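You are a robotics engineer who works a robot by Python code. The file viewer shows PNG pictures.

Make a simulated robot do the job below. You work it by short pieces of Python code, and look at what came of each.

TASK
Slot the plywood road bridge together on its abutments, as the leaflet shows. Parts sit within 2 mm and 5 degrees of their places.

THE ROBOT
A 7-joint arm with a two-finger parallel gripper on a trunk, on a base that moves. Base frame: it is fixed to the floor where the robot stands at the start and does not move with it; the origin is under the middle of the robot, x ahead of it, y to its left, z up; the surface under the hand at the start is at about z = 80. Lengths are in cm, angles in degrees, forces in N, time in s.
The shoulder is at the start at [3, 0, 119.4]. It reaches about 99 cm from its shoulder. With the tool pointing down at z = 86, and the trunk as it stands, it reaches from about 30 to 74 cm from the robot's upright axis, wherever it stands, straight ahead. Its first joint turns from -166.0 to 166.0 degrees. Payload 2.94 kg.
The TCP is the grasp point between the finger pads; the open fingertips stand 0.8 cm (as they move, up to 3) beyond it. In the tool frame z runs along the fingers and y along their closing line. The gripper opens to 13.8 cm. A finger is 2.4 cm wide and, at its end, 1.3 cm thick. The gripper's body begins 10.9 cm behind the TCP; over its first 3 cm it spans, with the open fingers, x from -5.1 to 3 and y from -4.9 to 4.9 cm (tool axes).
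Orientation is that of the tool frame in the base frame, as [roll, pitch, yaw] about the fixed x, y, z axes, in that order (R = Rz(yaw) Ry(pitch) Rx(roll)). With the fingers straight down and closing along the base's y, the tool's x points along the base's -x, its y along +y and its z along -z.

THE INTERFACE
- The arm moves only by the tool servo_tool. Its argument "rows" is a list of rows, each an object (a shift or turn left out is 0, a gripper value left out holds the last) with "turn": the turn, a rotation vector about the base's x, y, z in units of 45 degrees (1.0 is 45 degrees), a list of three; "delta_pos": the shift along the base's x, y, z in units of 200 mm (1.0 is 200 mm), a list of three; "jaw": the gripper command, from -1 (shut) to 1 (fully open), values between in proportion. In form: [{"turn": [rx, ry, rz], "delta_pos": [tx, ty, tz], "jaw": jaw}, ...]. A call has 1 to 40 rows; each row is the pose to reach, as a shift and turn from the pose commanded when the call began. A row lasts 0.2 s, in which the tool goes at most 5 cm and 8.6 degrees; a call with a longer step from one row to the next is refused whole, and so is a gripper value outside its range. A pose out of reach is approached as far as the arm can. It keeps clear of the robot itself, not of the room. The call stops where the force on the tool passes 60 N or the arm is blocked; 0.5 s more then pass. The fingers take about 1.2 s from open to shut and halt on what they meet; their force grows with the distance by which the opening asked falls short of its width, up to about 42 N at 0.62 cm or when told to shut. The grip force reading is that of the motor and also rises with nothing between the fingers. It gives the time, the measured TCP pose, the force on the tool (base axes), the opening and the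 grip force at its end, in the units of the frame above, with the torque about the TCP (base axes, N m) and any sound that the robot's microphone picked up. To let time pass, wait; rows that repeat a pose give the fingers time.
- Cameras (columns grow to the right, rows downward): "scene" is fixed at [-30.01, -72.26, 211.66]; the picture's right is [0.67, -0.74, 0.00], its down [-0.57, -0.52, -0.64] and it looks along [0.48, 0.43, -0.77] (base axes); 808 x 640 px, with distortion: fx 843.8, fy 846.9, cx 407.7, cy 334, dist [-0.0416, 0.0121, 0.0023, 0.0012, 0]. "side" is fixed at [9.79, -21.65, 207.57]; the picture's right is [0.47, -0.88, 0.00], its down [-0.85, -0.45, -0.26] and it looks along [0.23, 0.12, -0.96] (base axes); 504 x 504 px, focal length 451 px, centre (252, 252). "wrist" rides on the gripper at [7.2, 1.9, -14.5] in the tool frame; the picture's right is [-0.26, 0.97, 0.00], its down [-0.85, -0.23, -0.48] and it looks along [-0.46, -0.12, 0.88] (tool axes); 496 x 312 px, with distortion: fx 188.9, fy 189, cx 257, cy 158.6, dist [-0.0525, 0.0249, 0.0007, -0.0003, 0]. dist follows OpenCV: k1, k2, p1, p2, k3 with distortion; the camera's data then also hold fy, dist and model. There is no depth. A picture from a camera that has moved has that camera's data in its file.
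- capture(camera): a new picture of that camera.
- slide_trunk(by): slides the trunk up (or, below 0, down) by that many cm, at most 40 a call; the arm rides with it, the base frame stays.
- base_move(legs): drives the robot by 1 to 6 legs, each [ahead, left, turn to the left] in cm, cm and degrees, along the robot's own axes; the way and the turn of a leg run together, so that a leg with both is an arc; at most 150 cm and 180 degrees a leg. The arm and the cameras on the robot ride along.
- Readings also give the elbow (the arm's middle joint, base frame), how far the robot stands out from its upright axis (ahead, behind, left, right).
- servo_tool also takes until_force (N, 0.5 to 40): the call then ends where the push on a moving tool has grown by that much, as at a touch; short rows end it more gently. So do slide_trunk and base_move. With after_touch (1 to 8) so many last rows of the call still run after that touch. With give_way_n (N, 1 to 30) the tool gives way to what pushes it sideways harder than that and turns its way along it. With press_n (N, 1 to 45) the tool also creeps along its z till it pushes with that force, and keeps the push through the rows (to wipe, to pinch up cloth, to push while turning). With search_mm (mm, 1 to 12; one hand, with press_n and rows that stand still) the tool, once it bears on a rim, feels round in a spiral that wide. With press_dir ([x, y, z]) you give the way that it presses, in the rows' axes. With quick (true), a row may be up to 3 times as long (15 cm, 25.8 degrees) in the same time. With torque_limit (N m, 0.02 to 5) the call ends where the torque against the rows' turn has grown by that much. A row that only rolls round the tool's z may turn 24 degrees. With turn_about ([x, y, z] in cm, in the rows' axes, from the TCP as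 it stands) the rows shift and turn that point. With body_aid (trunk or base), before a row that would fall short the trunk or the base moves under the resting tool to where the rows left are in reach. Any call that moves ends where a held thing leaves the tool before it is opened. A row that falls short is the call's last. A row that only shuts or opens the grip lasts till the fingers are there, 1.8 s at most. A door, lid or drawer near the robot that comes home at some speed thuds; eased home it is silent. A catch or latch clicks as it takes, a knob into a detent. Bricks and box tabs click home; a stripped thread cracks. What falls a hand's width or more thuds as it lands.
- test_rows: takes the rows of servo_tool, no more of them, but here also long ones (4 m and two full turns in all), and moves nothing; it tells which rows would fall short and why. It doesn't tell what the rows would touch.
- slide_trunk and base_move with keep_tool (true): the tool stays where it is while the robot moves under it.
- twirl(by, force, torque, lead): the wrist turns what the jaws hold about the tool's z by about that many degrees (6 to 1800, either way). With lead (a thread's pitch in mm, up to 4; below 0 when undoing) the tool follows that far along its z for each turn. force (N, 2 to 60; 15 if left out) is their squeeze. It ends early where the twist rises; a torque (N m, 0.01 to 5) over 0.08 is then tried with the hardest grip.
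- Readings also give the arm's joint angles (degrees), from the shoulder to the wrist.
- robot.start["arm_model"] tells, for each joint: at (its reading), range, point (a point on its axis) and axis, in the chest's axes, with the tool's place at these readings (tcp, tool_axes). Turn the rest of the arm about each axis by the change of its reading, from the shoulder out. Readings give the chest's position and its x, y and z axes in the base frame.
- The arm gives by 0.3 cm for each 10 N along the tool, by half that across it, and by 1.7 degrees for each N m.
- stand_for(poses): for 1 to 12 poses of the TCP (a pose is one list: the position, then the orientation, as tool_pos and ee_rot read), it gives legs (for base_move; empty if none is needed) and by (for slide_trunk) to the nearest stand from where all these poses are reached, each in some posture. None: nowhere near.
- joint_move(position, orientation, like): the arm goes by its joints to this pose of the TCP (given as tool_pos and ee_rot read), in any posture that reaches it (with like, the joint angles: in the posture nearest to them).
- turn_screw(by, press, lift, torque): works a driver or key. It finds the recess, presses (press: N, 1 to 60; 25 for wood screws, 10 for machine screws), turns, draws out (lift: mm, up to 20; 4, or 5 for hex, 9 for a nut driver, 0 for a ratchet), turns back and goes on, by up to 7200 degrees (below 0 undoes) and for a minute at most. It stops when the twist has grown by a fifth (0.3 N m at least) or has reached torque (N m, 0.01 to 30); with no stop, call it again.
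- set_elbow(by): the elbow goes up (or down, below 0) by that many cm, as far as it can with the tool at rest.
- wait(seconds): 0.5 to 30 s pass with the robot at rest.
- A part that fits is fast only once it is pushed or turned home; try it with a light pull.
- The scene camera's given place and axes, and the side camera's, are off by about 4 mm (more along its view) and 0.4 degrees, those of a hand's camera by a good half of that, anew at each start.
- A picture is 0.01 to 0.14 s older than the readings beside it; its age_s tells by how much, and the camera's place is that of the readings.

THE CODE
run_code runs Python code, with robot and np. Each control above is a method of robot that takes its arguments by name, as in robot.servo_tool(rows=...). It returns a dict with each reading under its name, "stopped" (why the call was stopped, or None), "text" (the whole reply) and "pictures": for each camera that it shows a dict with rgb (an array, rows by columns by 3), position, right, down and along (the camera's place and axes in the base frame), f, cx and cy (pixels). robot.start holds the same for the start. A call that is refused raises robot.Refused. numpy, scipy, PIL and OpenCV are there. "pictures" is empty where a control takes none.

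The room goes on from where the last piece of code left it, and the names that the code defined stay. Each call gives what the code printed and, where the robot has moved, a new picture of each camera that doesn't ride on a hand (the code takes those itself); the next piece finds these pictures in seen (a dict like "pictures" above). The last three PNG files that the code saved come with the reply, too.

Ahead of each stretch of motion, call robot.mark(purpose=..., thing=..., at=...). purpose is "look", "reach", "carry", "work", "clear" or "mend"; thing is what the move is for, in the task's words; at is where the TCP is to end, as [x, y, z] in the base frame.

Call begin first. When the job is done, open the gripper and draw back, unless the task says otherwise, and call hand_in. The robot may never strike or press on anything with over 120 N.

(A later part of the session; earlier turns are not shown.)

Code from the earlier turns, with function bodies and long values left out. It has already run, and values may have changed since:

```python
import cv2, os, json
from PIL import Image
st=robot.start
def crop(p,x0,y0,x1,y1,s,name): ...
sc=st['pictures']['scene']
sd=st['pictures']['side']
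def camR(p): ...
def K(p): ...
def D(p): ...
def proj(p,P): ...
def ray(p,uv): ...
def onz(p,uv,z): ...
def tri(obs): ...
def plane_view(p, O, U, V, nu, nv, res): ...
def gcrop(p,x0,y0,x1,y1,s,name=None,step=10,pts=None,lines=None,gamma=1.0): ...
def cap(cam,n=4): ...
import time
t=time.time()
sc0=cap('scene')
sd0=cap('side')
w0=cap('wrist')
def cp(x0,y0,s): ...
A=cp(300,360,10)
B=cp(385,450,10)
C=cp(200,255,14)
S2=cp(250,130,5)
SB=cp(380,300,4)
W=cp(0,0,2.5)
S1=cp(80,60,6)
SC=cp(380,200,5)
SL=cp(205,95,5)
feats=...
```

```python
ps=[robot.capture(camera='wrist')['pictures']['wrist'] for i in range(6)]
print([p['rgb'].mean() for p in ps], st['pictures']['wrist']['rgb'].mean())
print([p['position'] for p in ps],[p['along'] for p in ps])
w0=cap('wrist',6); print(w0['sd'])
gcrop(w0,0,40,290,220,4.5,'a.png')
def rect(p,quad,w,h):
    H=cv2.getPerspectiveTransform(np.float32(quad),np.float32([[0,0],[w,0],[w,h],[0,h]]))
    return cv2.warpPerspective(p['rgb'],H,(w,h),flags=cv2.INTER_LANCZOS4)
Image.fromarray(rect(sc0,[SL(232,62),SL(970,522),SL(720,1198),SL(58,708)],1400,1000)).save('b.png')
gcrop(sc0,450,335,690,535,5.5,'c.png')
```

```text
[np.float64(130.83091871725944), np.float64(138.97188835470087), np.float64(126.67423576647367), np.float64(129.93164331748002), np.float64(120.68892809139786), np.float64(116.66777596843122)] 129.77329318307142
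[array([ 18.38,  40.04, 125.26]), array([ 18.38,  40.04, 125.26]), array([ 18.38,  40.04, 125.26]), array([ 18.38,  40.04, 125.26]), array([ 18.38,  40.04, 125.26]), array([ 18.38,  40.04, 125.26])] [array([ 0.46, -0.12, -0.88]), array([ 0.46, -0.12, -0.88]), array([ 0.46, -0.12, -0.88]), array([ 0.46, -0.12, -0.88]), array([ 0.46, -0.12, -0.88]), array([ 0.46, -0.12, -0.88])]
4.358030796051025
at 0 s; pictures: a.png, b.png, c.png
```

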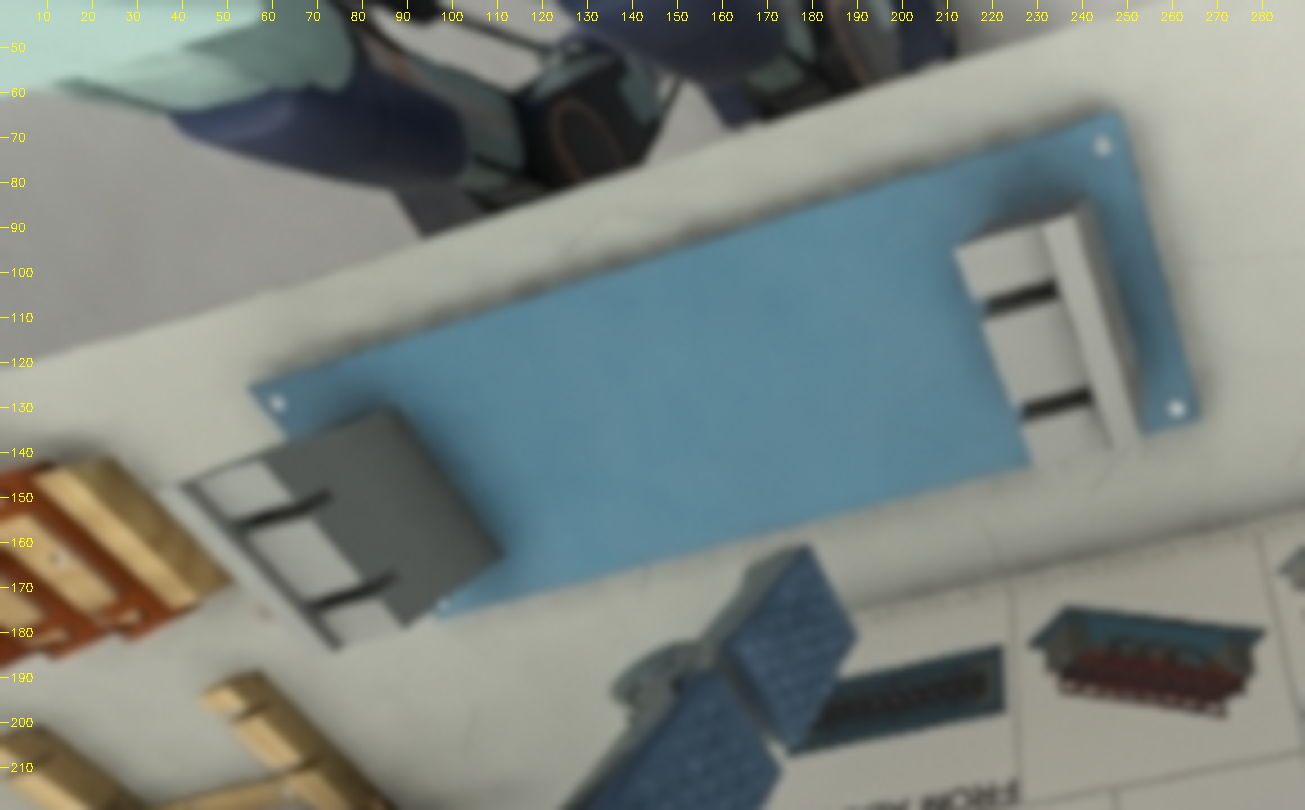

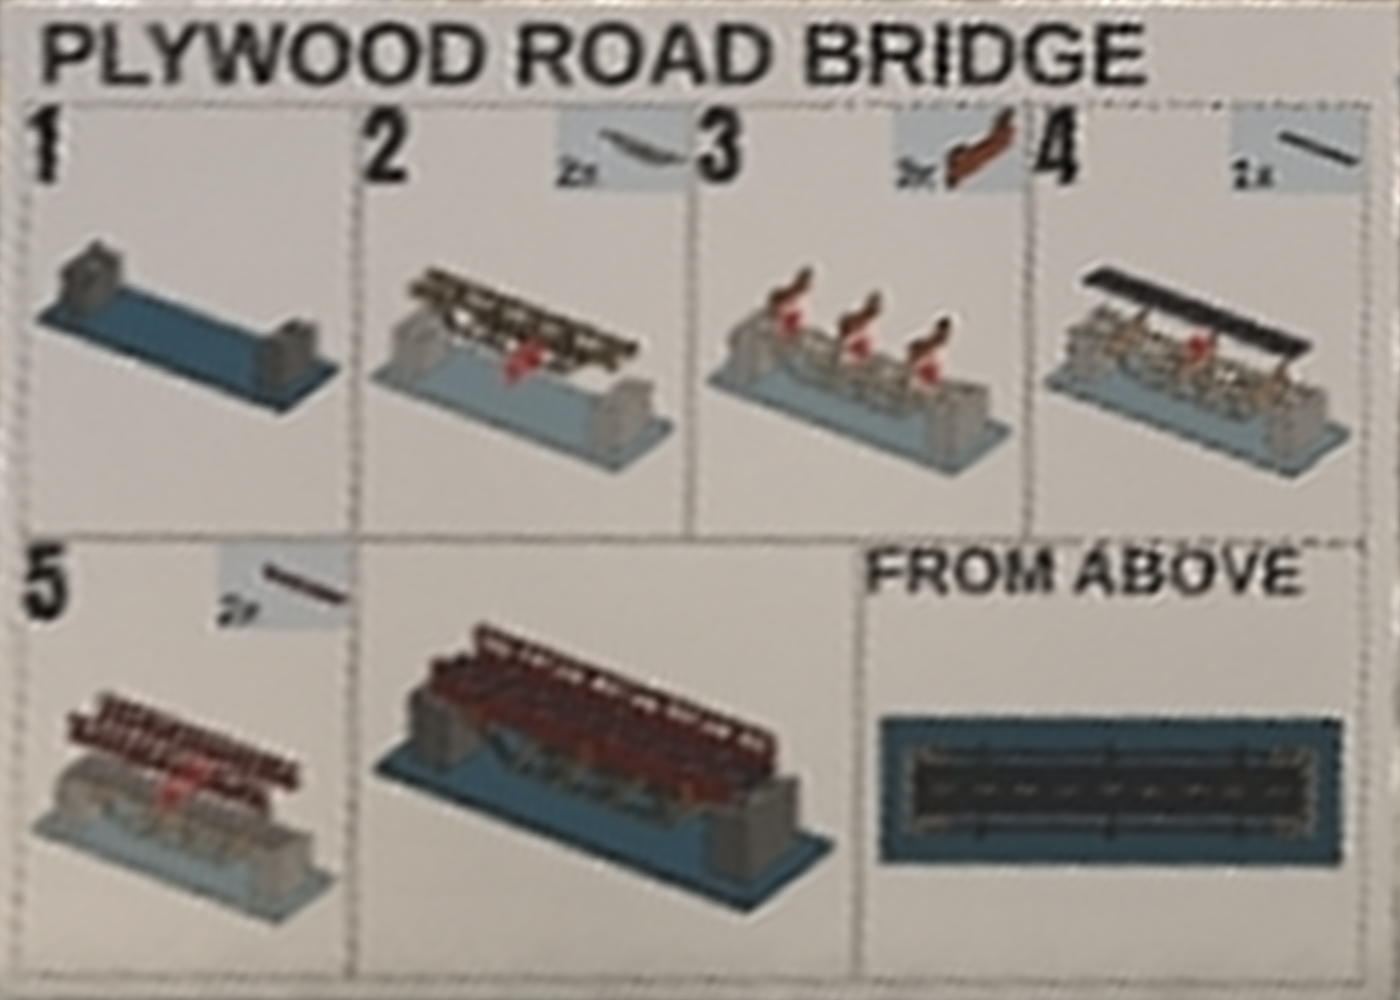

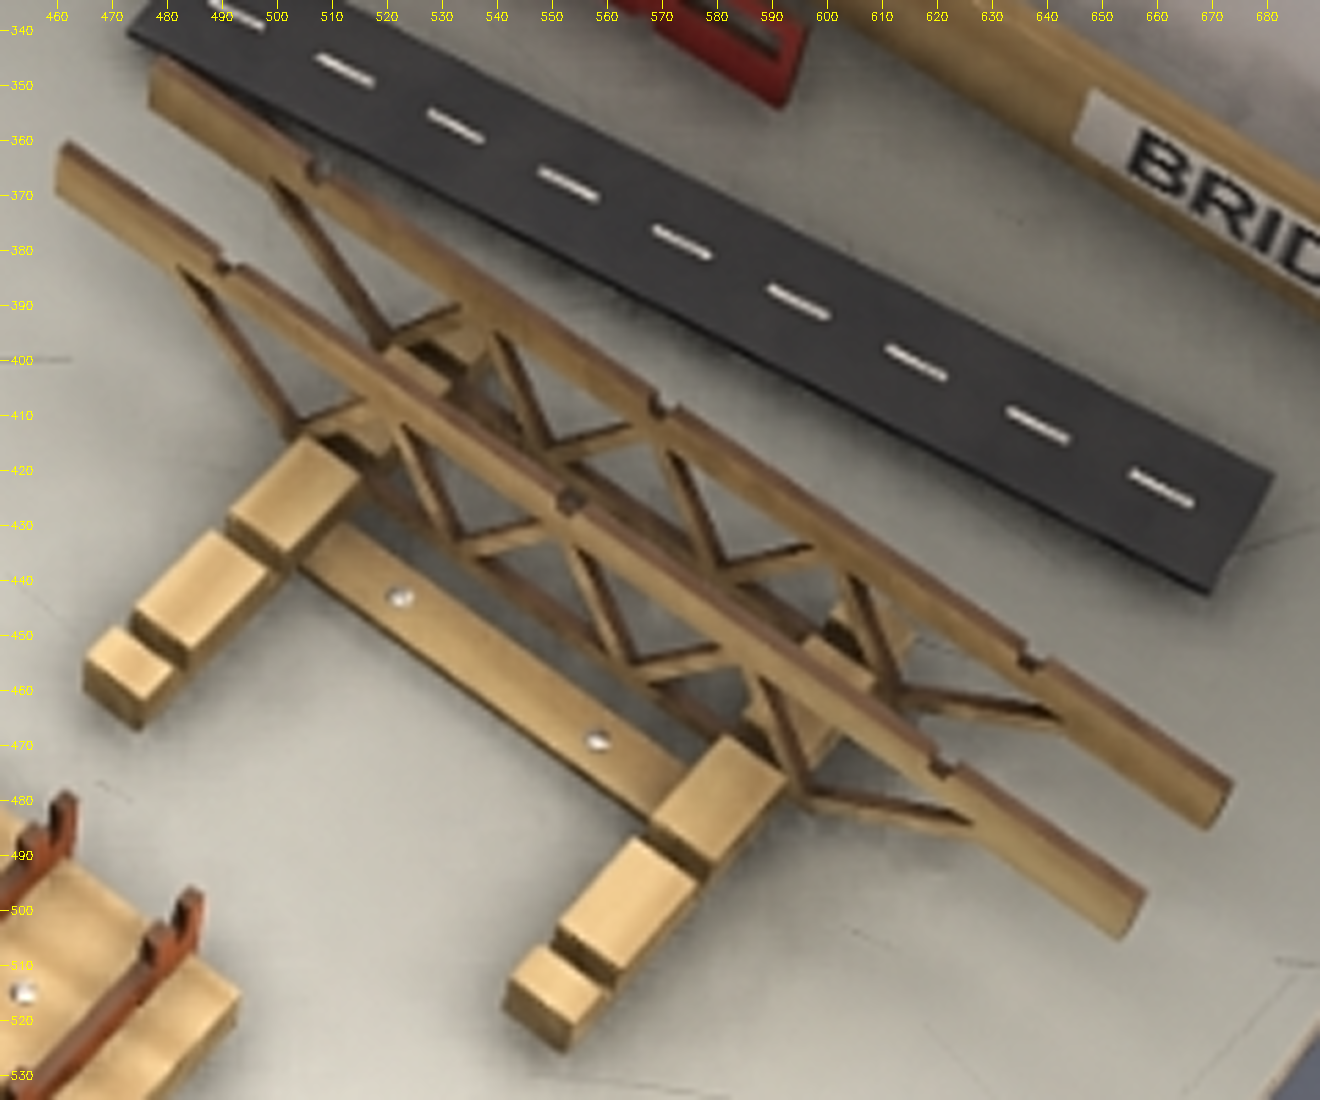

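```python
from scipy.spatial.transform import Rotation as Rot
print('sill',tri([(sc0,(707,232)),(sd0,(463,138))]))
p0=np.array(st['tool_pos'])
for name,P,psi in [('trussA',(47,-37,90),-90),('trussB',(52,-37,90),-90),('slotN',(24.6,13.3,91),-90),('slotN',(24.6,13.3,91),90),('slotF',(29.2,13.3,91),-90),
   ('railN',(23,13.3,96),-90),('railN',(23,13.3,96),90),('xb',(25,-26,85),0),('xb',(25,-36,85),0),('xbR',(27,0,93),0),('xbR',(27,0,93),-179),('xbM',(27,13.3,93),0),('xbL',(27,27,93),0),
   ('deck',(63,-31,83),-82),('rail1',(70.5,-11,86),-90),('rail2',(70,32,86),-90)]:
    r=robot.test_rows(rows=[{'delta_pos':list((np.array([30,13,110])-p0)/20),'turn':[0,0,psi/90]},{'delta_pos':list((np.array([P[0],P[1],105])-p0)/20),'turn':[0,0,psi/45]},{'delta_pos':list((np.array(P)-p0)/20),'turn':[0,0,psi/45]}])
    print(name,P,psi,r['text'])
print(r.keys())
```

```text
sill (array([ 79.5 , -39.94, 114.66]), [array([-2.92,  1.69]), array([ 2.23, -1.41])])
trussA (47, -37, 90) -90 every row is in reach
trussB (52, -37, 90) -90 every row is in reach
slotN (24.6, 13.3, 91) -90 would fall short: row 3 (row 3: joint 4 at its end (1 is at the shoulder); short by 9.2 cm and 0.0 degrees; the last pose is in reach with the trunk moved by -10.0 cm; with body_aid the robot looks for a place from which the rows are in reach)
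slotN (24.6, 13.3, 91) 90 would fall short: row 3 (row 3: joint 4 at its end (1 is at the shoulder); short by 9.2 cm and 0.0 degrees; the last pose is in reach with the trunk moved by -10.0 cm; with body_aid the robot looks for a place from which the rows are in reach)
slotF (29.2, 13.3, 91) -90 every row is in reach
railN (23, 13.3, 96) -90 would fall short: row 3 (row 3: joint 4 at its end (1 is at the shoulder); short by 7.9 cm and 0.0 degrees; the last pose is in reach with the trunk moved by -10.0 cm; with body_aid the robot looks for a place from which the rows are in reach)
railN (23, 13.3, 96) 90 would fall short: row 3 (row 3: joint 4 at its end (1 is at the shoulder); short by 7.9 cm and 0.0 degrees; the last pose is in reach with the trunk moved by -10.0 cm; with body_aid the robot looks for a place from which the rows are in reach)
xb (25, -26, 85) 0 every row is in reach
xb (25, -36, 85) 0 every row is in reach
xbR (27, 0, 93) 0 would fall short: row 3 (row 3: joint 4 at its end (1 is at the shoulder); short by 10.9 cm and 0.0 degrees; the last pose is in reach with the trunk moved by -15.0 cm; with body_aid the robot looks for a place from which the rows are in reach)
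xbR (27, 0, 93) -179 would fall short: row 2, 3 (row 2: joint 3, 7 at its end (1 is at the shoulder); short by 3.3 cm and 22.0 degrees; the last pose is in reach with the trunk moved by -15.0 cm; with body_aid the robot looks for a place from which the rows are in reach)
xbM (27, 13.3, 93) 0 every row is in reach
xbL (27, 27, 93) 0 every row is in reach
deck (63, -31, 83) -82 every row is in reach
rail1 (70.5, -11, 86) -90 every row is in reach
rail2 (70, 32, 86) -90 would fall short: row 2, 3 (row 2: the arm is stretched; short by 4.4 cm and 5.0 degrees; no clear posture reaches the last pose from here; it does with the base 10.0 cm ahead and 0.0 to the left; it does with the tool turned by [21.0, -21.0, 0.0] degrees about the base axes; with body_aid the robot looks for a place from which the rows are in reach)
dict_keys(['stopped', 'text', 'would fall short', 'pictures'])
at 0 s; pictures: scene, side
```

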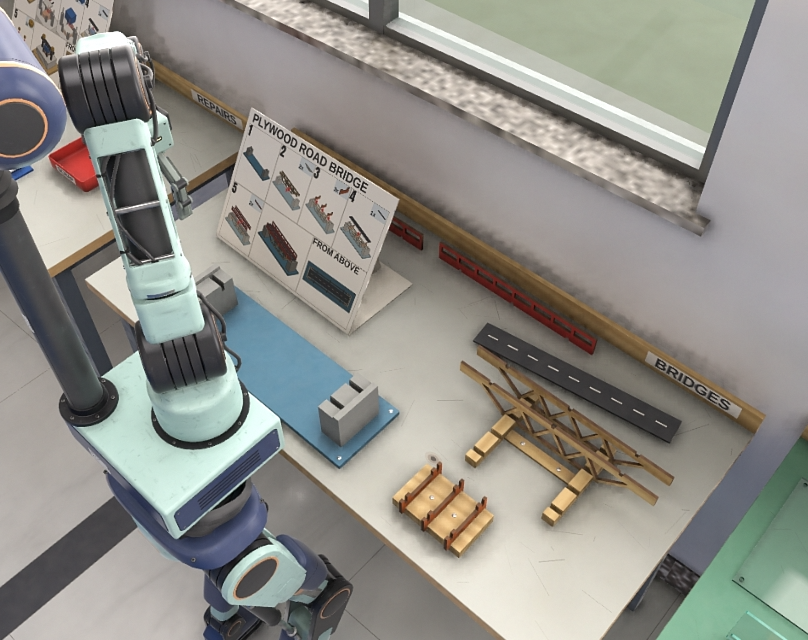

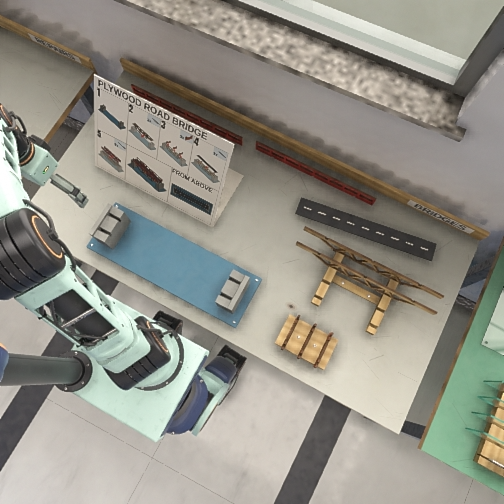

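```python
R0=np.diag([-1.,1,-1])
def Rpsi(psi): return Rot.from_euler('z',psi,degrees=True).as_matrix()@R0
def Rread(r): return Rot.from_euler('xyz',r['ee_rot'],degrees=True).as_matrix()
S={'r':st,'cp':np.array([25.47,38.10,110.72]),'cR':R0.copy(),'jaw':1.0}
LOG=[]
def jaw_of(g): return float(np.clip(g/13.8*2-1,-1,1))
def show(r):
    print('t',r['clock'],'pos',r['tool_pos'],'rot',r['ee_rot'],'F',r['wrist_force'],'T',r['wrist_torque'],'gap',r['finger_gap'],r['finger_force'],'q',r['joint angles'],'chest',r['chest position'],'stop',r['stopped'])
def mkrows(wps,R=None,gap=None,vmax=4.0,wmax=7.0,blend=4.0,rot_span=(0,1),jaw_span=(0,1),nmin=3):
    pts=[S['cp']]+[np.array(w,float) for w in wps]
    dense=[pts[0]]
    for i in range(1,len(pts)-1):
        a,b,c=pts[i-1],pts[i],pts[i+1]; l1=np.linalg.norm(b-a); l2=np.linalg.norm(c-b)
        bl=blend[i-1] if hasattr(blend,'__len__') else blend
        s=b+(a-b)/l1*min(bl,l1*.5); e=b+(c-b)/l2*min(bl,l2*.5)
        for t in np.linspace(0,1,20): dense.append((1-t)**2*s+2*t*(1-t)*b+t*t*e)
    dense.append(pts[-1]); dense=np.array(dense)
    L=np.r_[0,np.cumsum(np.linalg.norm(np.diff(dense,axis=0),axis=1))]
    rv=np.zeros(3) if R is None else Rot.from_matrix(R@S['cR'].T).as_rotvec(degrees=True)
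    for n in range(nmin,41):
        k=np.arange(n)+.5; ramp=max(1.0,min(3.5,n/2.))
        v=np.minimum(1,np.minimum(k,n-k)/ramp); v=np.sin(v*np.pi/2)
        u=np.cumsum(v)/v.sum()
        ur=np.clip((u-rot_span[0])/(rot_span[1]-rot_span[0]),0,1)
        if np.diff(np.r_[0,u]).max()*L[-1]<=vmax and np.diff(np.r_[0,ur]).max()*np.linalg.norm(rv)<=wmax: break
    uj=np.clip((u-jaw_span[0])/(jaw_span[1]-jaw_span[0]),0,1)
    rows=[]
    for i in range(n):
        P=np.array([np.interp(u[i]*L[-1],L,dense[:,j]) for j in range(3)])
        row={'delta_pos':[float(a) for a in (P-pts[0])/20],'turn':[float(a) for a in rv*ur[i]/45]}
        if gap is not None: row['jaw']=float(S['jaw']+(jaw_of(gap)-S['jaw'])*uj[i])
        rows.append(row)
    return rows
def run(rows,**kw):
    r=robot.servo_tool(rows=rows,**kw)
    S['r']=r
    if r['stopped'] is None:
        S['cp']=S['cp']+np.array(rows[-1].get('delta_pos',[0,0,0]))*20
        S['cR']=Rot.from_rotvec(np.array(rows[-1].get('turn',[0,0,0]))*45,degrees=True).as_matrix()@S['cR']
    else:
        S['cp']=np.array(r['tool_pos'],float); S['cR']=Rread(r); print(r['text'])
    for row in rows:
        if 'jaw' in row: S['jaw']=row['jaw']
    LOG.append((S['cp'].copy(),S['cR'].copy(),{k:v for k,v in r.items() if k!='pictures'}))
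    show(r); print('  cmd',S['cp'])
    return r
def go(wps,R=None,gap=None,kw={},**k): return run(mkrows(wps,R,gap,**k),**kw)
V={}
def snap(name,cams=('wrist','scene','side'),n=3):
    for c in cams:
        p=cap(c,n); p['cam']=c; p['r']={k:v for k,v in S['r'].items() if k!='pictures'}; p['cp']=S['cp'].copy(); p['cR']=S['cR'].copy()
        V[name+'_'+c]=p
    if 'wrist' in cams:
        p=V[name+'_wrist']; Rt=Rread(p['r'])
        print(name,'cam in tool',np.round(Rt.T@(p['position']-np.array(p['r']['tool_pos'])),3),'in cmd',np.round(p['cR'].T@(p['position']-p['cp']),3))
        return p
for c,p in (('wrist',w0),('scene',sc0),('side',sd0)):
    p['cam']=c; p['r']={k:v for k,v in st.items() if k!='pictures'}; p['cp']=S['cp'].copy(); p['cR']=S['cR'].copy(); V['s0_'+c]=p
robot.mark(purpose='reach',thing='first truss',at=[47.5,-37,90])
r=go([(30.5,21,111)],Rpsi(-45))
print(r['text'], list(r['pictures'].keys()))
p=snap('s1'); gcrop(p,0,0,496,312,2.8,'a.png',step=20)
r=go([(38,-5,112)],Rpsi(-90))
p=snap('s2'); gcrop(p,0,0,496,312,2.8,'b.png',step=20)
```

```text
t 2.3 pos [30.57, 21.03, 110.83] rot [179.8, 0.2, 135.0] F [0.3, -0.1, 0.5] T [-0.02, -0.05, -0.03] gap 13.77 0.0 q [-52.6, 0.9, -15.3, 124.1, 0.1, 54.9, 82.4] chest [0.0, 0.01, 119.42] stop None
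  cmd [ 30.5  21.  111. ]
clock: 2.3
tool_pos: [30.57, 21.03, 110.83]
ee_rot: [179.8, 0.2, 135.0]
wrist_force: [0.3, -0.1, 0.5]
wrist_torque: [-0.02, -0.05, -0.03]
finger_gap: 13.77
finger_force: 0.0
joint angles: [-52.6, 0.9, -15.3, 124.1, 0.1, 54.9, 82.4]
elbow: [6.43, 2.62, 155.39]
joints allow a turn about the tool's z of: [90.0, -250.0]
trunk travel left (down, up): [-41.5, 3.9]
robot x, y, heading: [0.06, -0.08, -0.1]
stands out: [37.6, 28.3, 29.8, 28.3]
chest position: [0.0, 0.01, 119.42]
chest axes: [[1.0, 0.0, 0.0001], [0.0, 1.0, 0.0], [-0.0001, 0.0, 1.0]] []
s1 cam in tool [  7.11   1.98 -14.77] in cmd [  7.13   2.   -14.58]
t 5.0 pos [37.94, -5.17, 111.78] rot [179.9, -0.1, 89.8] F [0.9, 0.4, -0.7] T [0.01, -0.01, 0.0] gap 13.77 0.0 q [-27.0, 1.4, -36.0, 122.1, 1.2, 56.6, 80.5] chest [0.01, 0.01, 119.42] stop None
  cmd [ 38.  -5. 112.]
s2 cam in tool [  7.09   1.87 -14.52] in cmd [  6.89   1.81 -14.32]
at 5 s; pictures: scene, side, a.png, b.png
```

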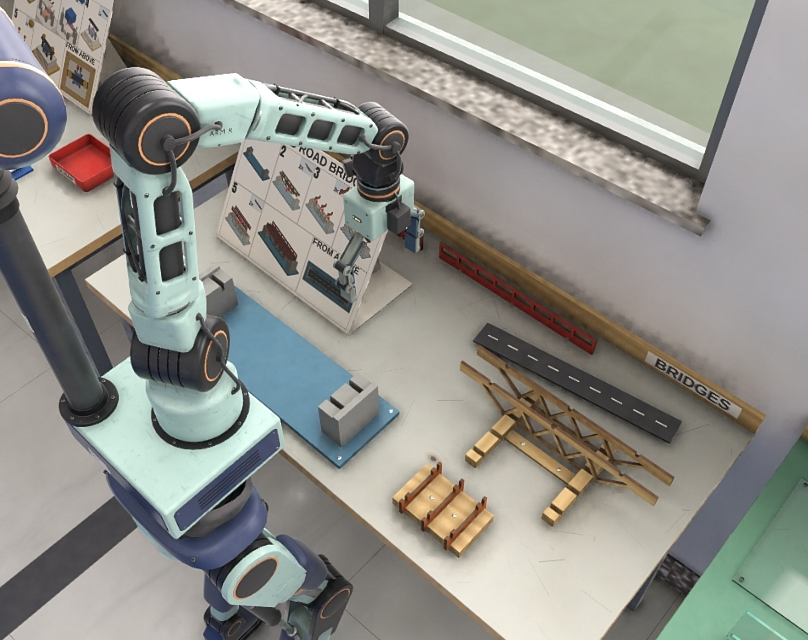

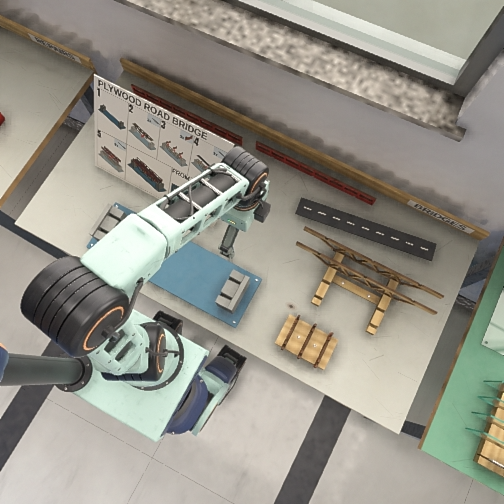

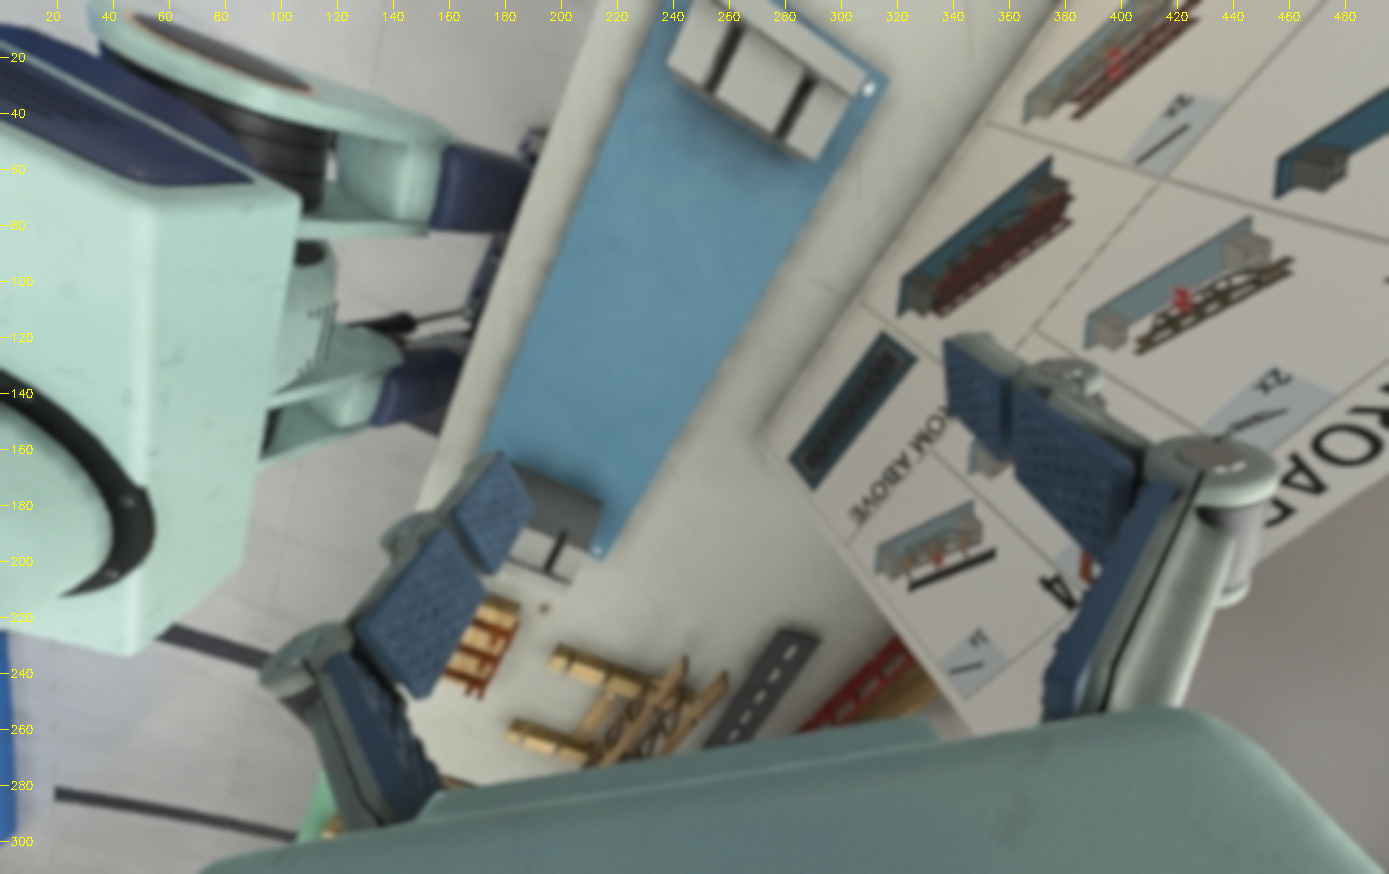

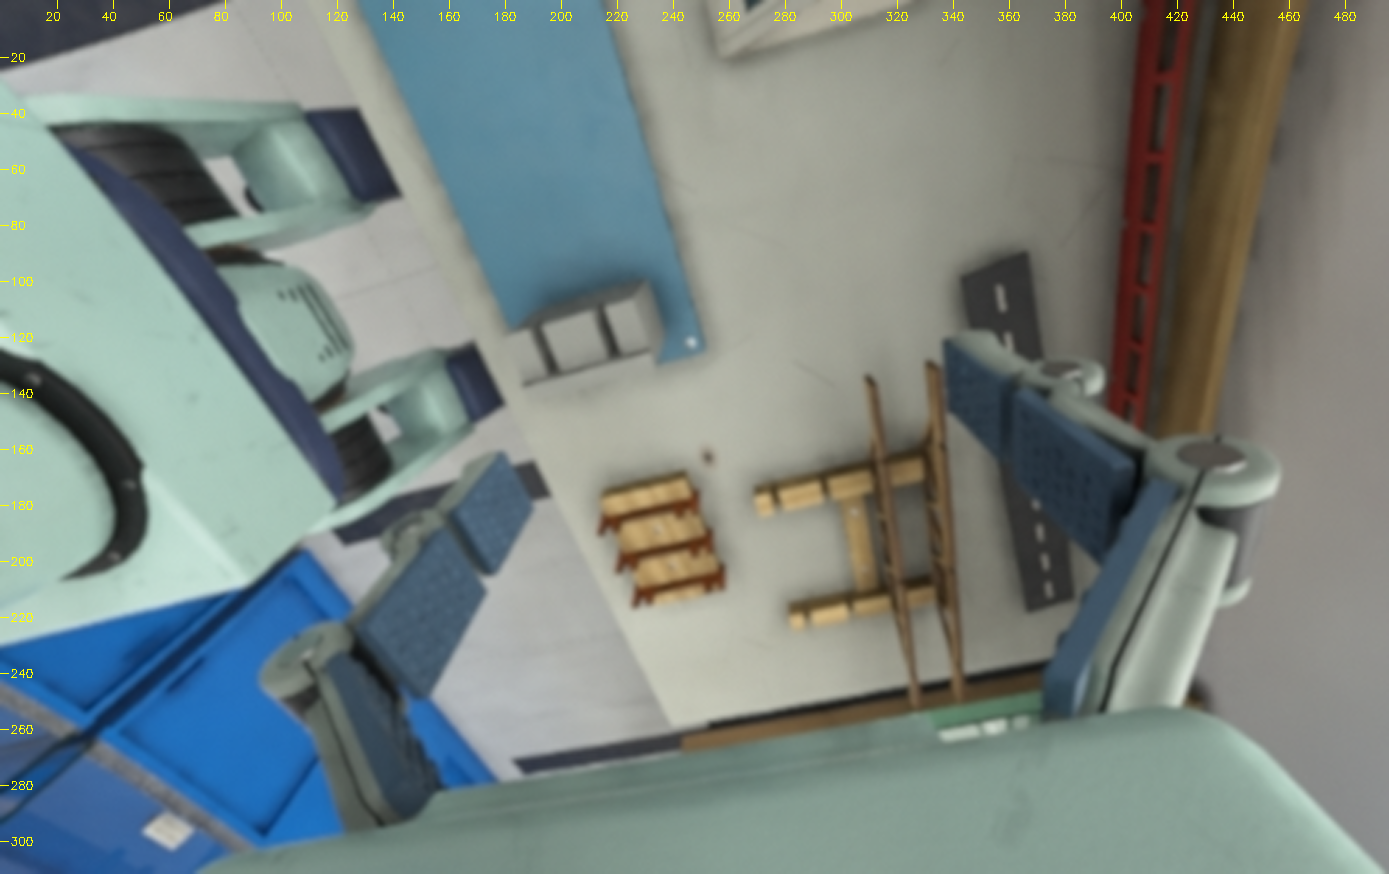

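```python
gcrop(V['s2_wrist'],170,80,390,260,6,'a.png')
gcrop(V['s1_wrist'],160,0,340,280,5,'b.png')
gcrop(V['s2_scene'],185,255,265,345,12,'c.png',step=5)
am=st['arm_model']
def FK(r,allj=False):
    q=np.array(r['joint angles'])-np.array(am['at']); Rm=np.eye(3); t=np.zeros(3); J=[]
    ch=np.array(r['chest position'])
    for i in range(7):
        a=np.array(am['axis'][i]); a=a/np.linalg.norm(a); pt=np.array(am['point'][i])
        J.append(Rm@pt+t+ch)
        Ri=Rot.from_rotvec(a*q[i],degrees=True).as_matrix(); t=t+Rm@(pt-Ri@pt); Rm=Rm@Ri
    P=Rm@np.array(am['tcp'])+t+ch; Rt=Rm@np.array(am['tool_axes']).T
    return (P,Rt,np.array(J)) if allj else (P,Rt)
def diag(k):
    p=V[k]; P,Rt=FK(p['r']); Rc=camR(p)
    Rct0=camR(V['s0_wrist'])@R0
    Rt_c=Rc.T@Rct0
    rv=lambda A:np.round(Rot.from_matrix(A@p['cR'].T).as_rotvec(degrees=True),2)
    print(k,'FK',P,'read',p['r']['tool_pos'],'cmd',p['cp'],'fromcam',p['position']-Rt_c@np.array([7.2,1.9,-14.5]),'| rot err FK',rv(Rt),'read',rv(Rread(p['r'])),'cam',rv(Rt_c))
for k in V:
    if 'wrist' in k: diag(k)
print(np.round(camR(V['s0_wrist'])@R0,4).tolist())
print(robot.capture(camera='wrist').keys())
```

```text
s0_wrist FK [ 25.43  38.09 110.7 ] read [25.39, 38.14, 110.76] cmd [ 25.47  38.1  110.72] fromcam [ 25.58  38.14 110.76] | rot err FK [-0.04  0.05  0.06] read [-0.1 -0.1 -0. ] cam [0. 0. 0.]
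s1_wrist FK [ 30.57  21.03 110.9 ] read [30.57, 21.03, 110.83] cmd [ 30.5  21.  111. ] fromcam [ 30.68  20.99 111.11] | rot err FK [-0.04 -0.2  -0.16] read [-0.   -0.28  0.  ] cam [-0.09 -0.34 -0.19]
s2_wrist FK [ 38.    -5.15 111.82] read [37.94, -5.17, 111.78] cmd [ 38.  -5. 112.] fromcam [ 37.94  -5.33 111.82] | rot err FK [ 0.15 -0.2  -0.15] read [ 0.1 -0.1 -0.2] cam [-0.07 -0.15 -0.07]
[[-0.261, 0.9654, 0.0004], [-0.8499, -0.2295, -0.4743], [-0.4578, -0.1241, 0.8804]]
dict_keys(['stopped', 'text', 'taken', 'pictures'])
at 5 s; pictures: a.png, b.png, c.png
```

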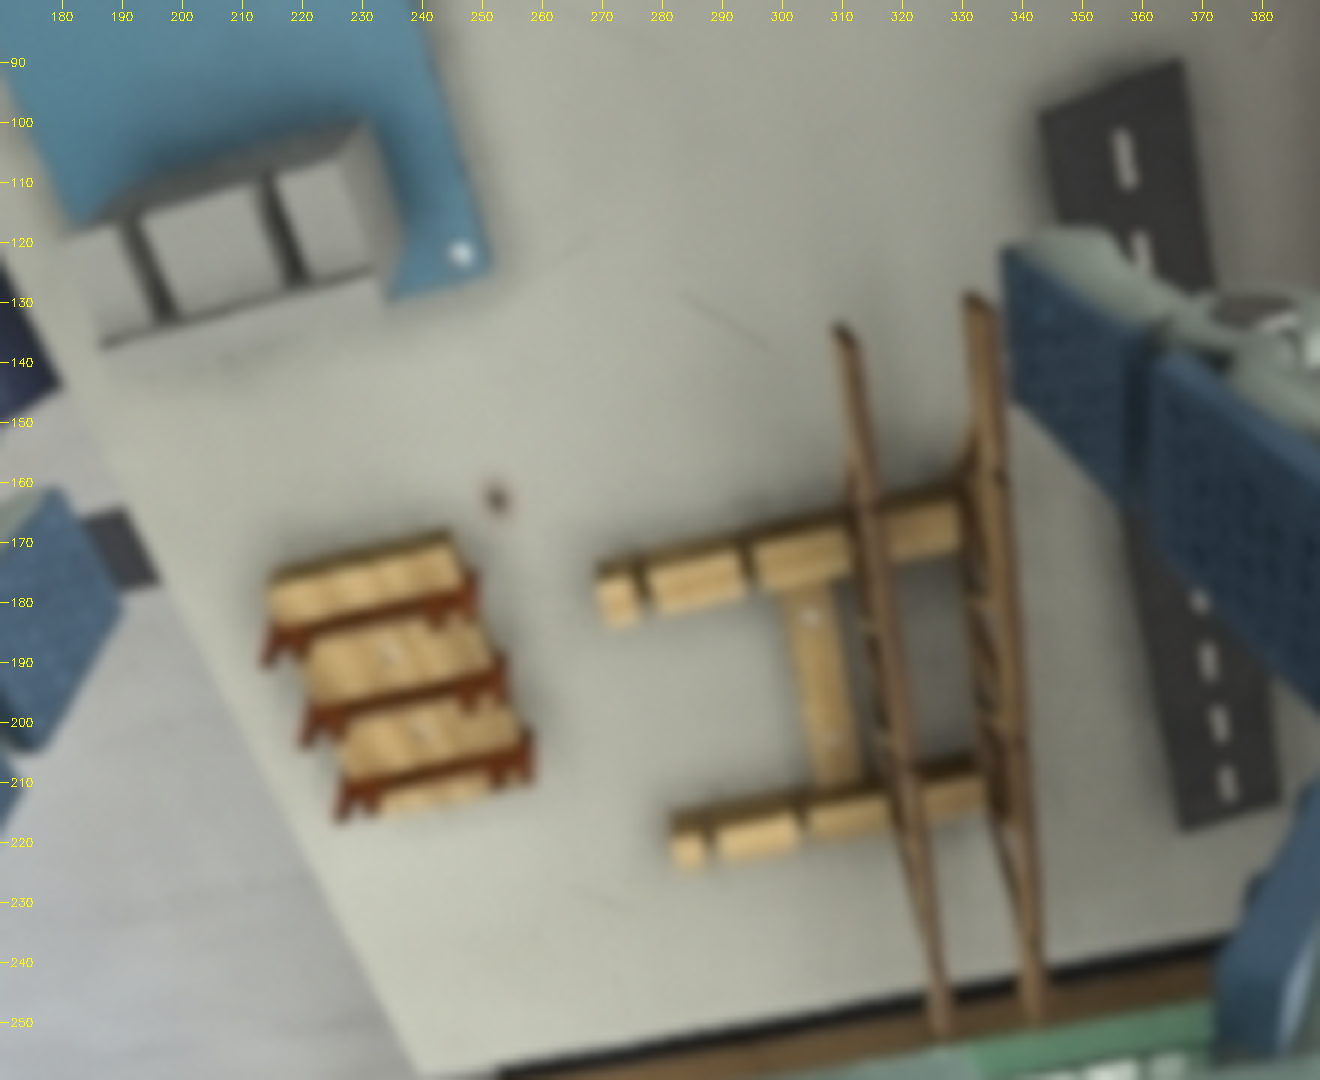

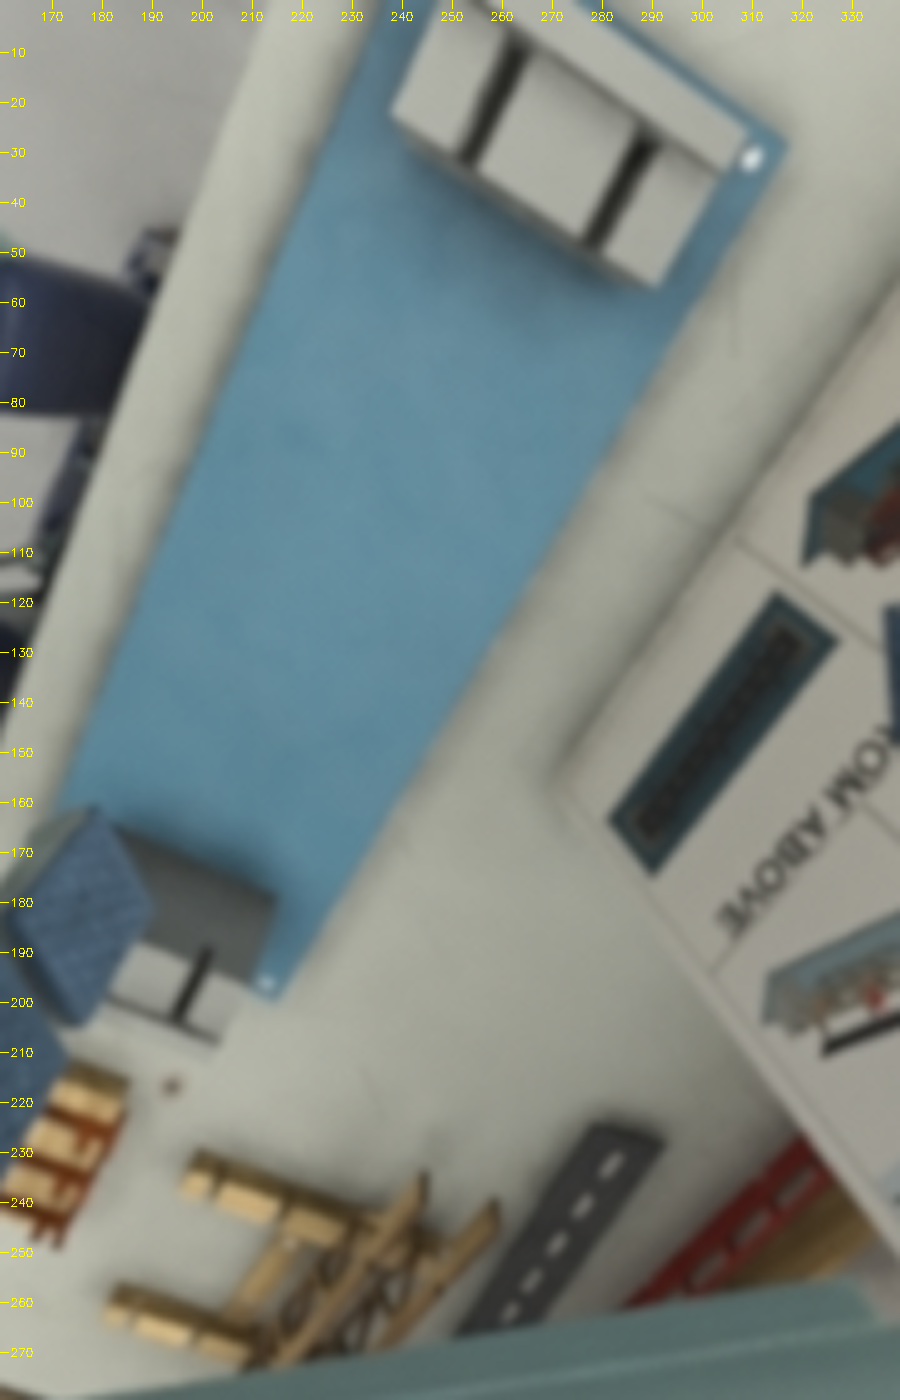

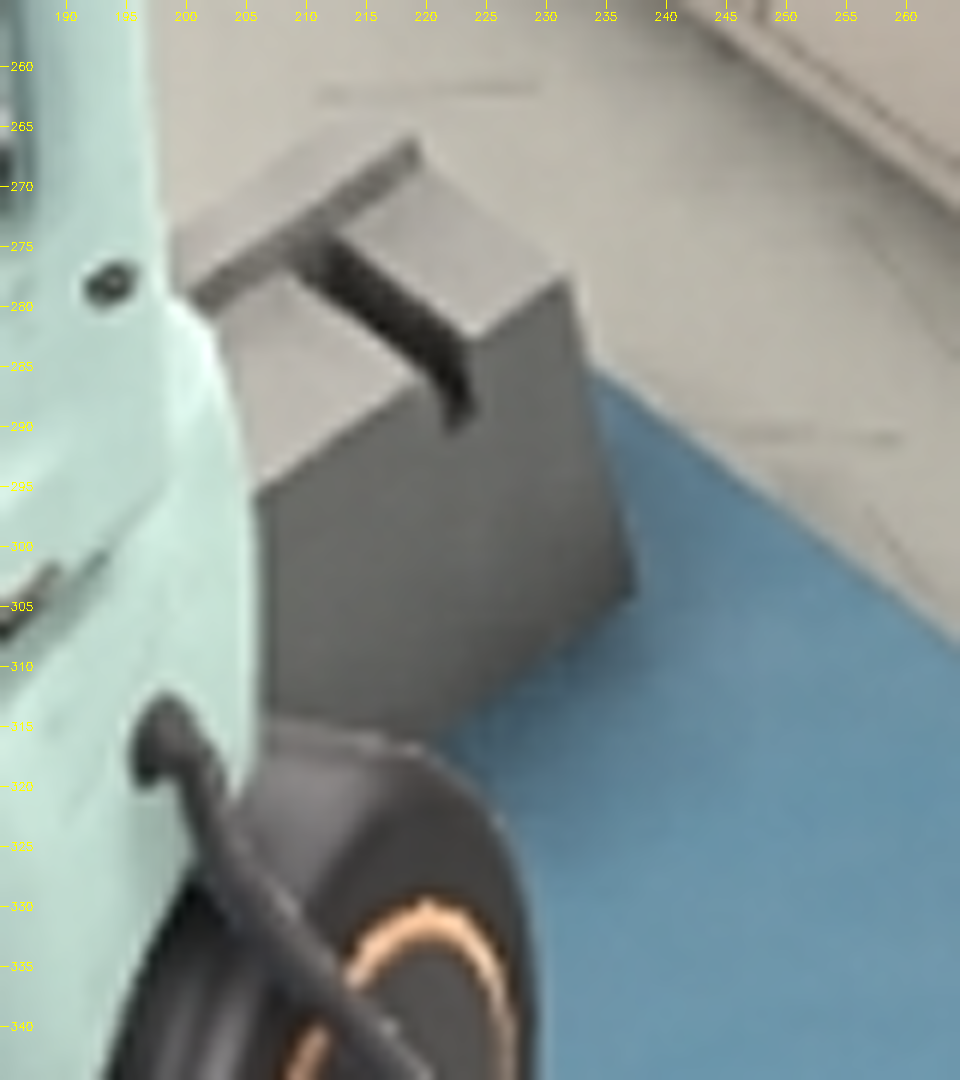

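```python
from scipy.optimize import least_squares
from scipy.ndimage import map_coordinates, gaussian_filter
RCT=camR(V['s0_wrist'])@R0   # rows: cam axes in tool frame
PAR={}; PRI={}
def addp(n,v,s=None):
    PAR[n]=float(v)
    PRI[n]=(float(v),s if s else 50.)
def add6(n,sp,sr):
    for i,a in enumerate('xyzabc'):
        if n+'.'+a not in PAR: addp(n+'.'+a,0,sp if i<3 else sr)
def g6(P,n): return np.array([P[n+'.'+a] for a in 'xyz']),Rot.from_rotvec([P[n+'.'+a] for a in 'abc'],degrees=True).as_matrix()
add6('scene',.5,.4); add6('side',.5,.4); add6('mount',.2,.25)
def tool_meas(r):
    Pf,Rf=FK(r); Rr=Rread(r)
    return .5*(Pf+np.array(r['tool_pos'])), Rot.from_matrix([Rf,Rr]).mean().as_matrix()
def tool_of(P,k):
    p=V[k]
    if 'tm' not in p: p['tm']=tool_meas(p['r'])
    if k+'.x' not in PAR: add6(k,.05,.08)
    t,Rt=p['tm']; d,dR=g6(P if k+'.x' in P else PAR,k); return t+d,dR@Rt
def cam(k,P=None):
    P=PAR if P is None else P; p=V[k]; q={a:p[a] for a in ('f','cx','cy','rgb','fy','dist') if a in p}
    if p['cam']=='wrist':
        t,Rt=tool_of(P,k); d,dR=g6(P,'mount')
        q['position']=t+Rt@(np.array([7.07,1.92,-14.6])+d); Rc=RCT@dR.T@Rt.T
    else:
        d,dR=g6(P,p['cam']); q['position']=p['position']+d; Rc=camR(p)@dR.T
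    q['right'],q['down'],q['along']=Rc; return q
def blob(k,uv,sign=1,rad=3):
    im=V[k]['rgbf'][...,2] if sign>0 else V[k]['rgbf'].mean(2)
    u,v=uv; x0,y0=int(round(u)),int(round(v)); yy,xx=np.mgrid[y0-rad:y0+rad+1,x0-rad:x0+rad+1]; z=im[yy,xx]
    f=lambda a:(a[3]+a[5]*(xx-x0)+a[6]*(yy-y0)+a[2]*np.exp(-((xx-a[0])**2+(yy-a[1])**2)/(2*a[4]**2))-z).ravel()
    a=least_squares(f,[u,v,sign*50,np.median(z),1.3,0,0]).x
    return tuple(a[:2]) if np.hypot(a[0]-u,a[1]-v)<1.2 else uv
W2=cp(170,80,6); W1=cp(160,0,5); W0=cp(0,40,4.5); SA=cp(185,255,12)
key={id(sc):'s0_scene',id(sd):'s0_side'}
PT={k:[(key.get(id(p),'s0_wrist'),uv) for p,uv in o] for k,o in feats.items()}
PT['screwR_far']+=[('s2_wrist',W2(461,254)),('s1_wrist',W1(266,983))]
PT['screwL_far']+=[('s1_wrist',W1(751,158))]
PT['spot']+=[('s2_wrist',W2(497,498)),('s1_wrist',W1(172,1085))]
PT['xs1']+=[('s2_wrist',W2(390,655)),('s0_wrist',W0(58,556))]; PT['xs2']+=[('s2_wrist',W2(423,734))]
PT['rs1']+=[('s2_wrist',W2(812,616))]; PT['rs2']+=[('s2_wrist',W2(829,739))]
for n in ['screwR_far','screwR_near','screwL_far','screwL_near','xs1','xs2','rs1','rs2','spot']:
    PT[n]=[(k,blob(k,uv,-1 if n=='spot' else 1)) for k,uv in PT[n]]
PT['deck1']+=[('s2_wrist',W2(1183,60)),('s1_wrist',W1(667,1141))]; PT['deck2']+=[('s2_wrist',W2(1045,113))]
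PT['deck3']+=[('s2_wrist',W2(1283,804))]; PT['deck4']+=[('s2_wrist',W2(1182,834))]
PT['tA_L']+=[('s2_wrist',W2(851,335))]; PT['tB_L']+=[('s2_wrist',W2(989,305))]
PT['leafBR']+=[('s1_wrist',W1(553,783))]
PT['abL_far_in']=[('s2_scene',SA(568,277)),('s1_wrist',W1(657,290)),('s0_side',S1(268,914))]
PT['abL_near_in']=[('s1_wrist',W1(390,113)),('s0_wrist',W0(953,250)),('s0_side',S1(146,1093))]
PT['abR_near_in']+=[('s0_wrist',W0(259,459))]
for n in ['leafBL','leafBR','leafTL','leafTR','r1_Lbot','r1_Rbot']: globals().setdefault('PTX',{})[n]=PT.pop(n)
for n,o in PT.items():
    X,_=tri([(cam(k),uv) for k,uv in o])
    for a,x in zip('xyz',X): addp('p_'+n+'.'+a,x)
def solve(resfun,free,loss='soft_l1',verbose=True,**kw):
    x0=np.array([PAR[n] for n in free]); m=np.array([PRI[n][0] for n in free]); s=np.array([PRI[n][1] for n in free])
    def f(x):
        P=dict(PAR); P.update(zip(free,x)); r=resfun(P)
        if loss!='linear': r=np.sign(r)*np.sqrt(2*np.log1p(r*r/2))
        return np.r_[r,(x-m)/s]
    o=least_squares(f,x0,method='lm',diff_step=None,**kw)
    PAR.update(zip(free,o.x)); sdv=np.sqrt(np.diag(np.linalg.pinv(o.jac.T@o.jac)))
    if verbose: print('cost',round(o.cost,1),'n',len(o.fun))
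    return dict(zip(free,sdv))
def ptres(P,C=None):
    C={} if C is None else C; out=[]
    for n,o in PT.items():
        X=[P['p_'+n+'.'+a] for a in 'xyz']; sg=.2 if n[:2] in('sc','sp','xs','rs') else .6
        for k,uv in o:
            if k not in C: C[k]=cam(k,P)
            out.append((proj(C[k],X)[0]-uv)/sg)
    z=lambda n:P['p_'+n+'.z']
    out.append(np.array([z('screwR_far')-z('screwR_near'),z('screwR_far')-z('screwL_far'),z('screwL_near')-z('screwL_far'),z('xs1')-z('xs2'),z('rs1')-z('rs2')])/.03)
    out.append(np.array([z('deck1')-z('deck2'),z('deck1')-z('deck3'),z('deck3')-z('deck4'),z('tA_L')-z('tA_R'),z('tB_L')-z('tB_R'),z('tA_L')-z('tB_L'),z('r1_Ltop')-z('r1_Rtop'),z('r1_Ltop')-z('r2_Rtop')])/.05)
    return np.concatenate(out)
sdv=solve(ptres,list(PAR))
def pp(pre,sdv={}): print(pre,' '.join('%s=%.2f%s'%(n[len(pre):],PAR[n],'(%.2f)'%sdv[n] if n in sdv else '') for n in PAR if n.startswith(pre)))
for n in ['scene','side','mount','s0_wrist','s1_wrist','s2_wrist']+['p_'+n for n in PT]: pp(n+'.',sdv)
for n,o in PTX.items(): print(n,tri([(cam(k),uv) for k,uv in o]))
print('sill',tri([(cam('s0_scene'),(707,232)),(cam('s0_side'),(463,138))]))
print('chest top FR',tri([(cam('s0_scene'),(281,421)),(cam('s0_side'),(208,350))]))
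print('chest bottom FR',tri([(cam('s1_wrist'),(86,201)),(cam('s2_wrist'),(122,182))]))
print('edge',onz(cam('s0_side'),[(300,378),(400,431)],PAR['p_spot.z']))
```

```text
cost 23.4 n 273
scene. x=0.07(0.38) y=-0.03(0.39) z=-0.12(0.39) a=-0.35(0.14) b=0.26(0.16) c=-0.05(0.16)
side. x=-0.05(0.38) y=-0.19(0.37) z=0.56(0.29) a=-0.10(0.15) b=-0.09(0.18) c=0.14(0.16)
mount. x=0.06(0.13) y=-0.12(0.13) z=0.07(0.19) a=-0.20(0.12) b=0.01(0.15) c=-0.02(0.16)
s0_wrist. x=-0.00(0.05) y=-0.02(0.05) z=-0.02(0.05) a=0.03(0.07) b=-0.01(0.08) c=0.01(0.06)
s1_wrist. x=0.02(0.04) y=0.02(0.04) z=0.03(0.05) a=0.00(0.07) b=-0.03(0.07) c=-0.01(0.07)
s2_wrist. x=-0.02(0.05) y=0.00(0.05) z=-0.01(0.05) a=0.03(0.08) b=0.03(0.08) c=0.00(0.07)
p_screwR_near. x=20.26(0.11) y=-10.74(0.11) z=81.49(0.31)
p_screwR_far. x=33.81(0.13) y=-10.64(0.12) z=81.48(0.31)
p_screwL_near. x=20.20(0.11) y=36.78(0.12) z=81.47(0.31)
p_screwL_far. x=33.76(0.14) y=36.86(0.14) z=81.47(0.31)
p_abR_near_in. x=21.95(0.12) y=-4.35(0.13) z=89.50(0.30)
p_abR_wall_near. x=21.96(0.18) y=-9.43(0.20) z=90.22(0.49)
p_abR_wall_far. x=31.85(0.22) y=-9.45(0.21) z=90.32(0.50)
p_xs1. x=24.97(0.15) y=-28.47(0.15) z=82.50(0.31)
p_xs2. x=24.97(0.16) y=-33.47(0.17) z=82.50(0.31)
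p_spot. x=31.92(0.15) y=-22.76(0.15) z=80.29(0.32)
p_rs1. x=44.95(0.20) y=-32.94(0.19) z=80.82(0.32)
p_rs2. x=44.88(0.21) y=-40.93(0.20) z=80.83(0.32)
p_deck1. x=62.68(0.24) y=-10.52(0.19) z=81.38(0.35)
p_deck2. x=57.25(0.23) y=-11.21(0.18) z=81.37(0.36)
p_deck3. x=68.28(0.32) y=-52.00(0.28) z=81.38(0.35)
p_deck4. x=62.92(0.31) y=-52.72(0.27) z=81.39(0.35)
p_tA_L. x=47.61(0.20) y=-15.77(0.18) z=87.66(0.32)
p_tA_R. x=47.63(0.27) y=-57.87(0.26) z=87.66(0.33)
p_tB_L. x=52.58(0.21) y=-15.86(0.18) z=87.66(0.32)
p_tB_R. x=52.59(0.29) y=-57.86(0.27) z=87.66(0.33)
p_r1_Ltop. x=71.15(0.36) y=9.51(0.27) z=84.58(0.50)
p_r1_Rtop. x=71.25(0.39) y=-30.43(0.25) z=84.58(0.50)
p_r2_Rtop. x=70.28(0.36) y=13.81(0.28) z=84.58(0.50)
p_leaffoot. x=60.73(0.41) y=8.19(0.32) z=81.04(0.68)
p_abL_far_in. x=31.91(0.16) y=30.40(0.16) z=89.54(0.42)
p_abL_near_in. x=21.85(0.12) y=30.38(0.12) z=89.70(0.38)
leafBL (array([42.27, 50.58, 80.4 ]), [array([-0.71,  0.19]), array([ 0.29, -0.5 ]), array([-0.32, -0.1 ])])
leafBR (array([42.03,  8.67, 80.31]), [array([-0.44,  0.8 ]), array([-0.22, -0.23]), array([0.3 , 0.52])])
leafTL (array([ 57.22,  50.21, 106.96]), [array([-0.17,  0.01]), array([ 0.13, -0.04])])
leafTR (array([ 56.83,   8.28, 106.84]), [array([-0.2 ,  0.05]), array([ 0.14, -0.07])])
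r1_Lbot (array([70.95,  9.47, 80.08]), [array([ 0.16, -0.05]), array([-0.1 ,  0.05])])
r1_Rbot (array([ 70.81, -30.45,  80.43]), [array([ 0.15, -0.06]), array([-0.1 ,  0.05])])
sill (array([ 81.22, -40.38, 112.55]), [array([-0.33,  0.19]), array([ 0.25, -0.16])])
chest top FR (array([  9.97, -10.67, 104.67]), [array([ 0.57, -0.06]), array([-0.36,  0.16])])
chest bottom FR (array([  9.6 , -11.12,  96.99]), [array([-0.88,  0.33]), array([ 0.58, -0.57])])
edge [[ 15.5  -33.95  80.29]
 [ 15.95 -63.4   80.29]]
at 5 s; pictures: none, as the robot has not moved
```

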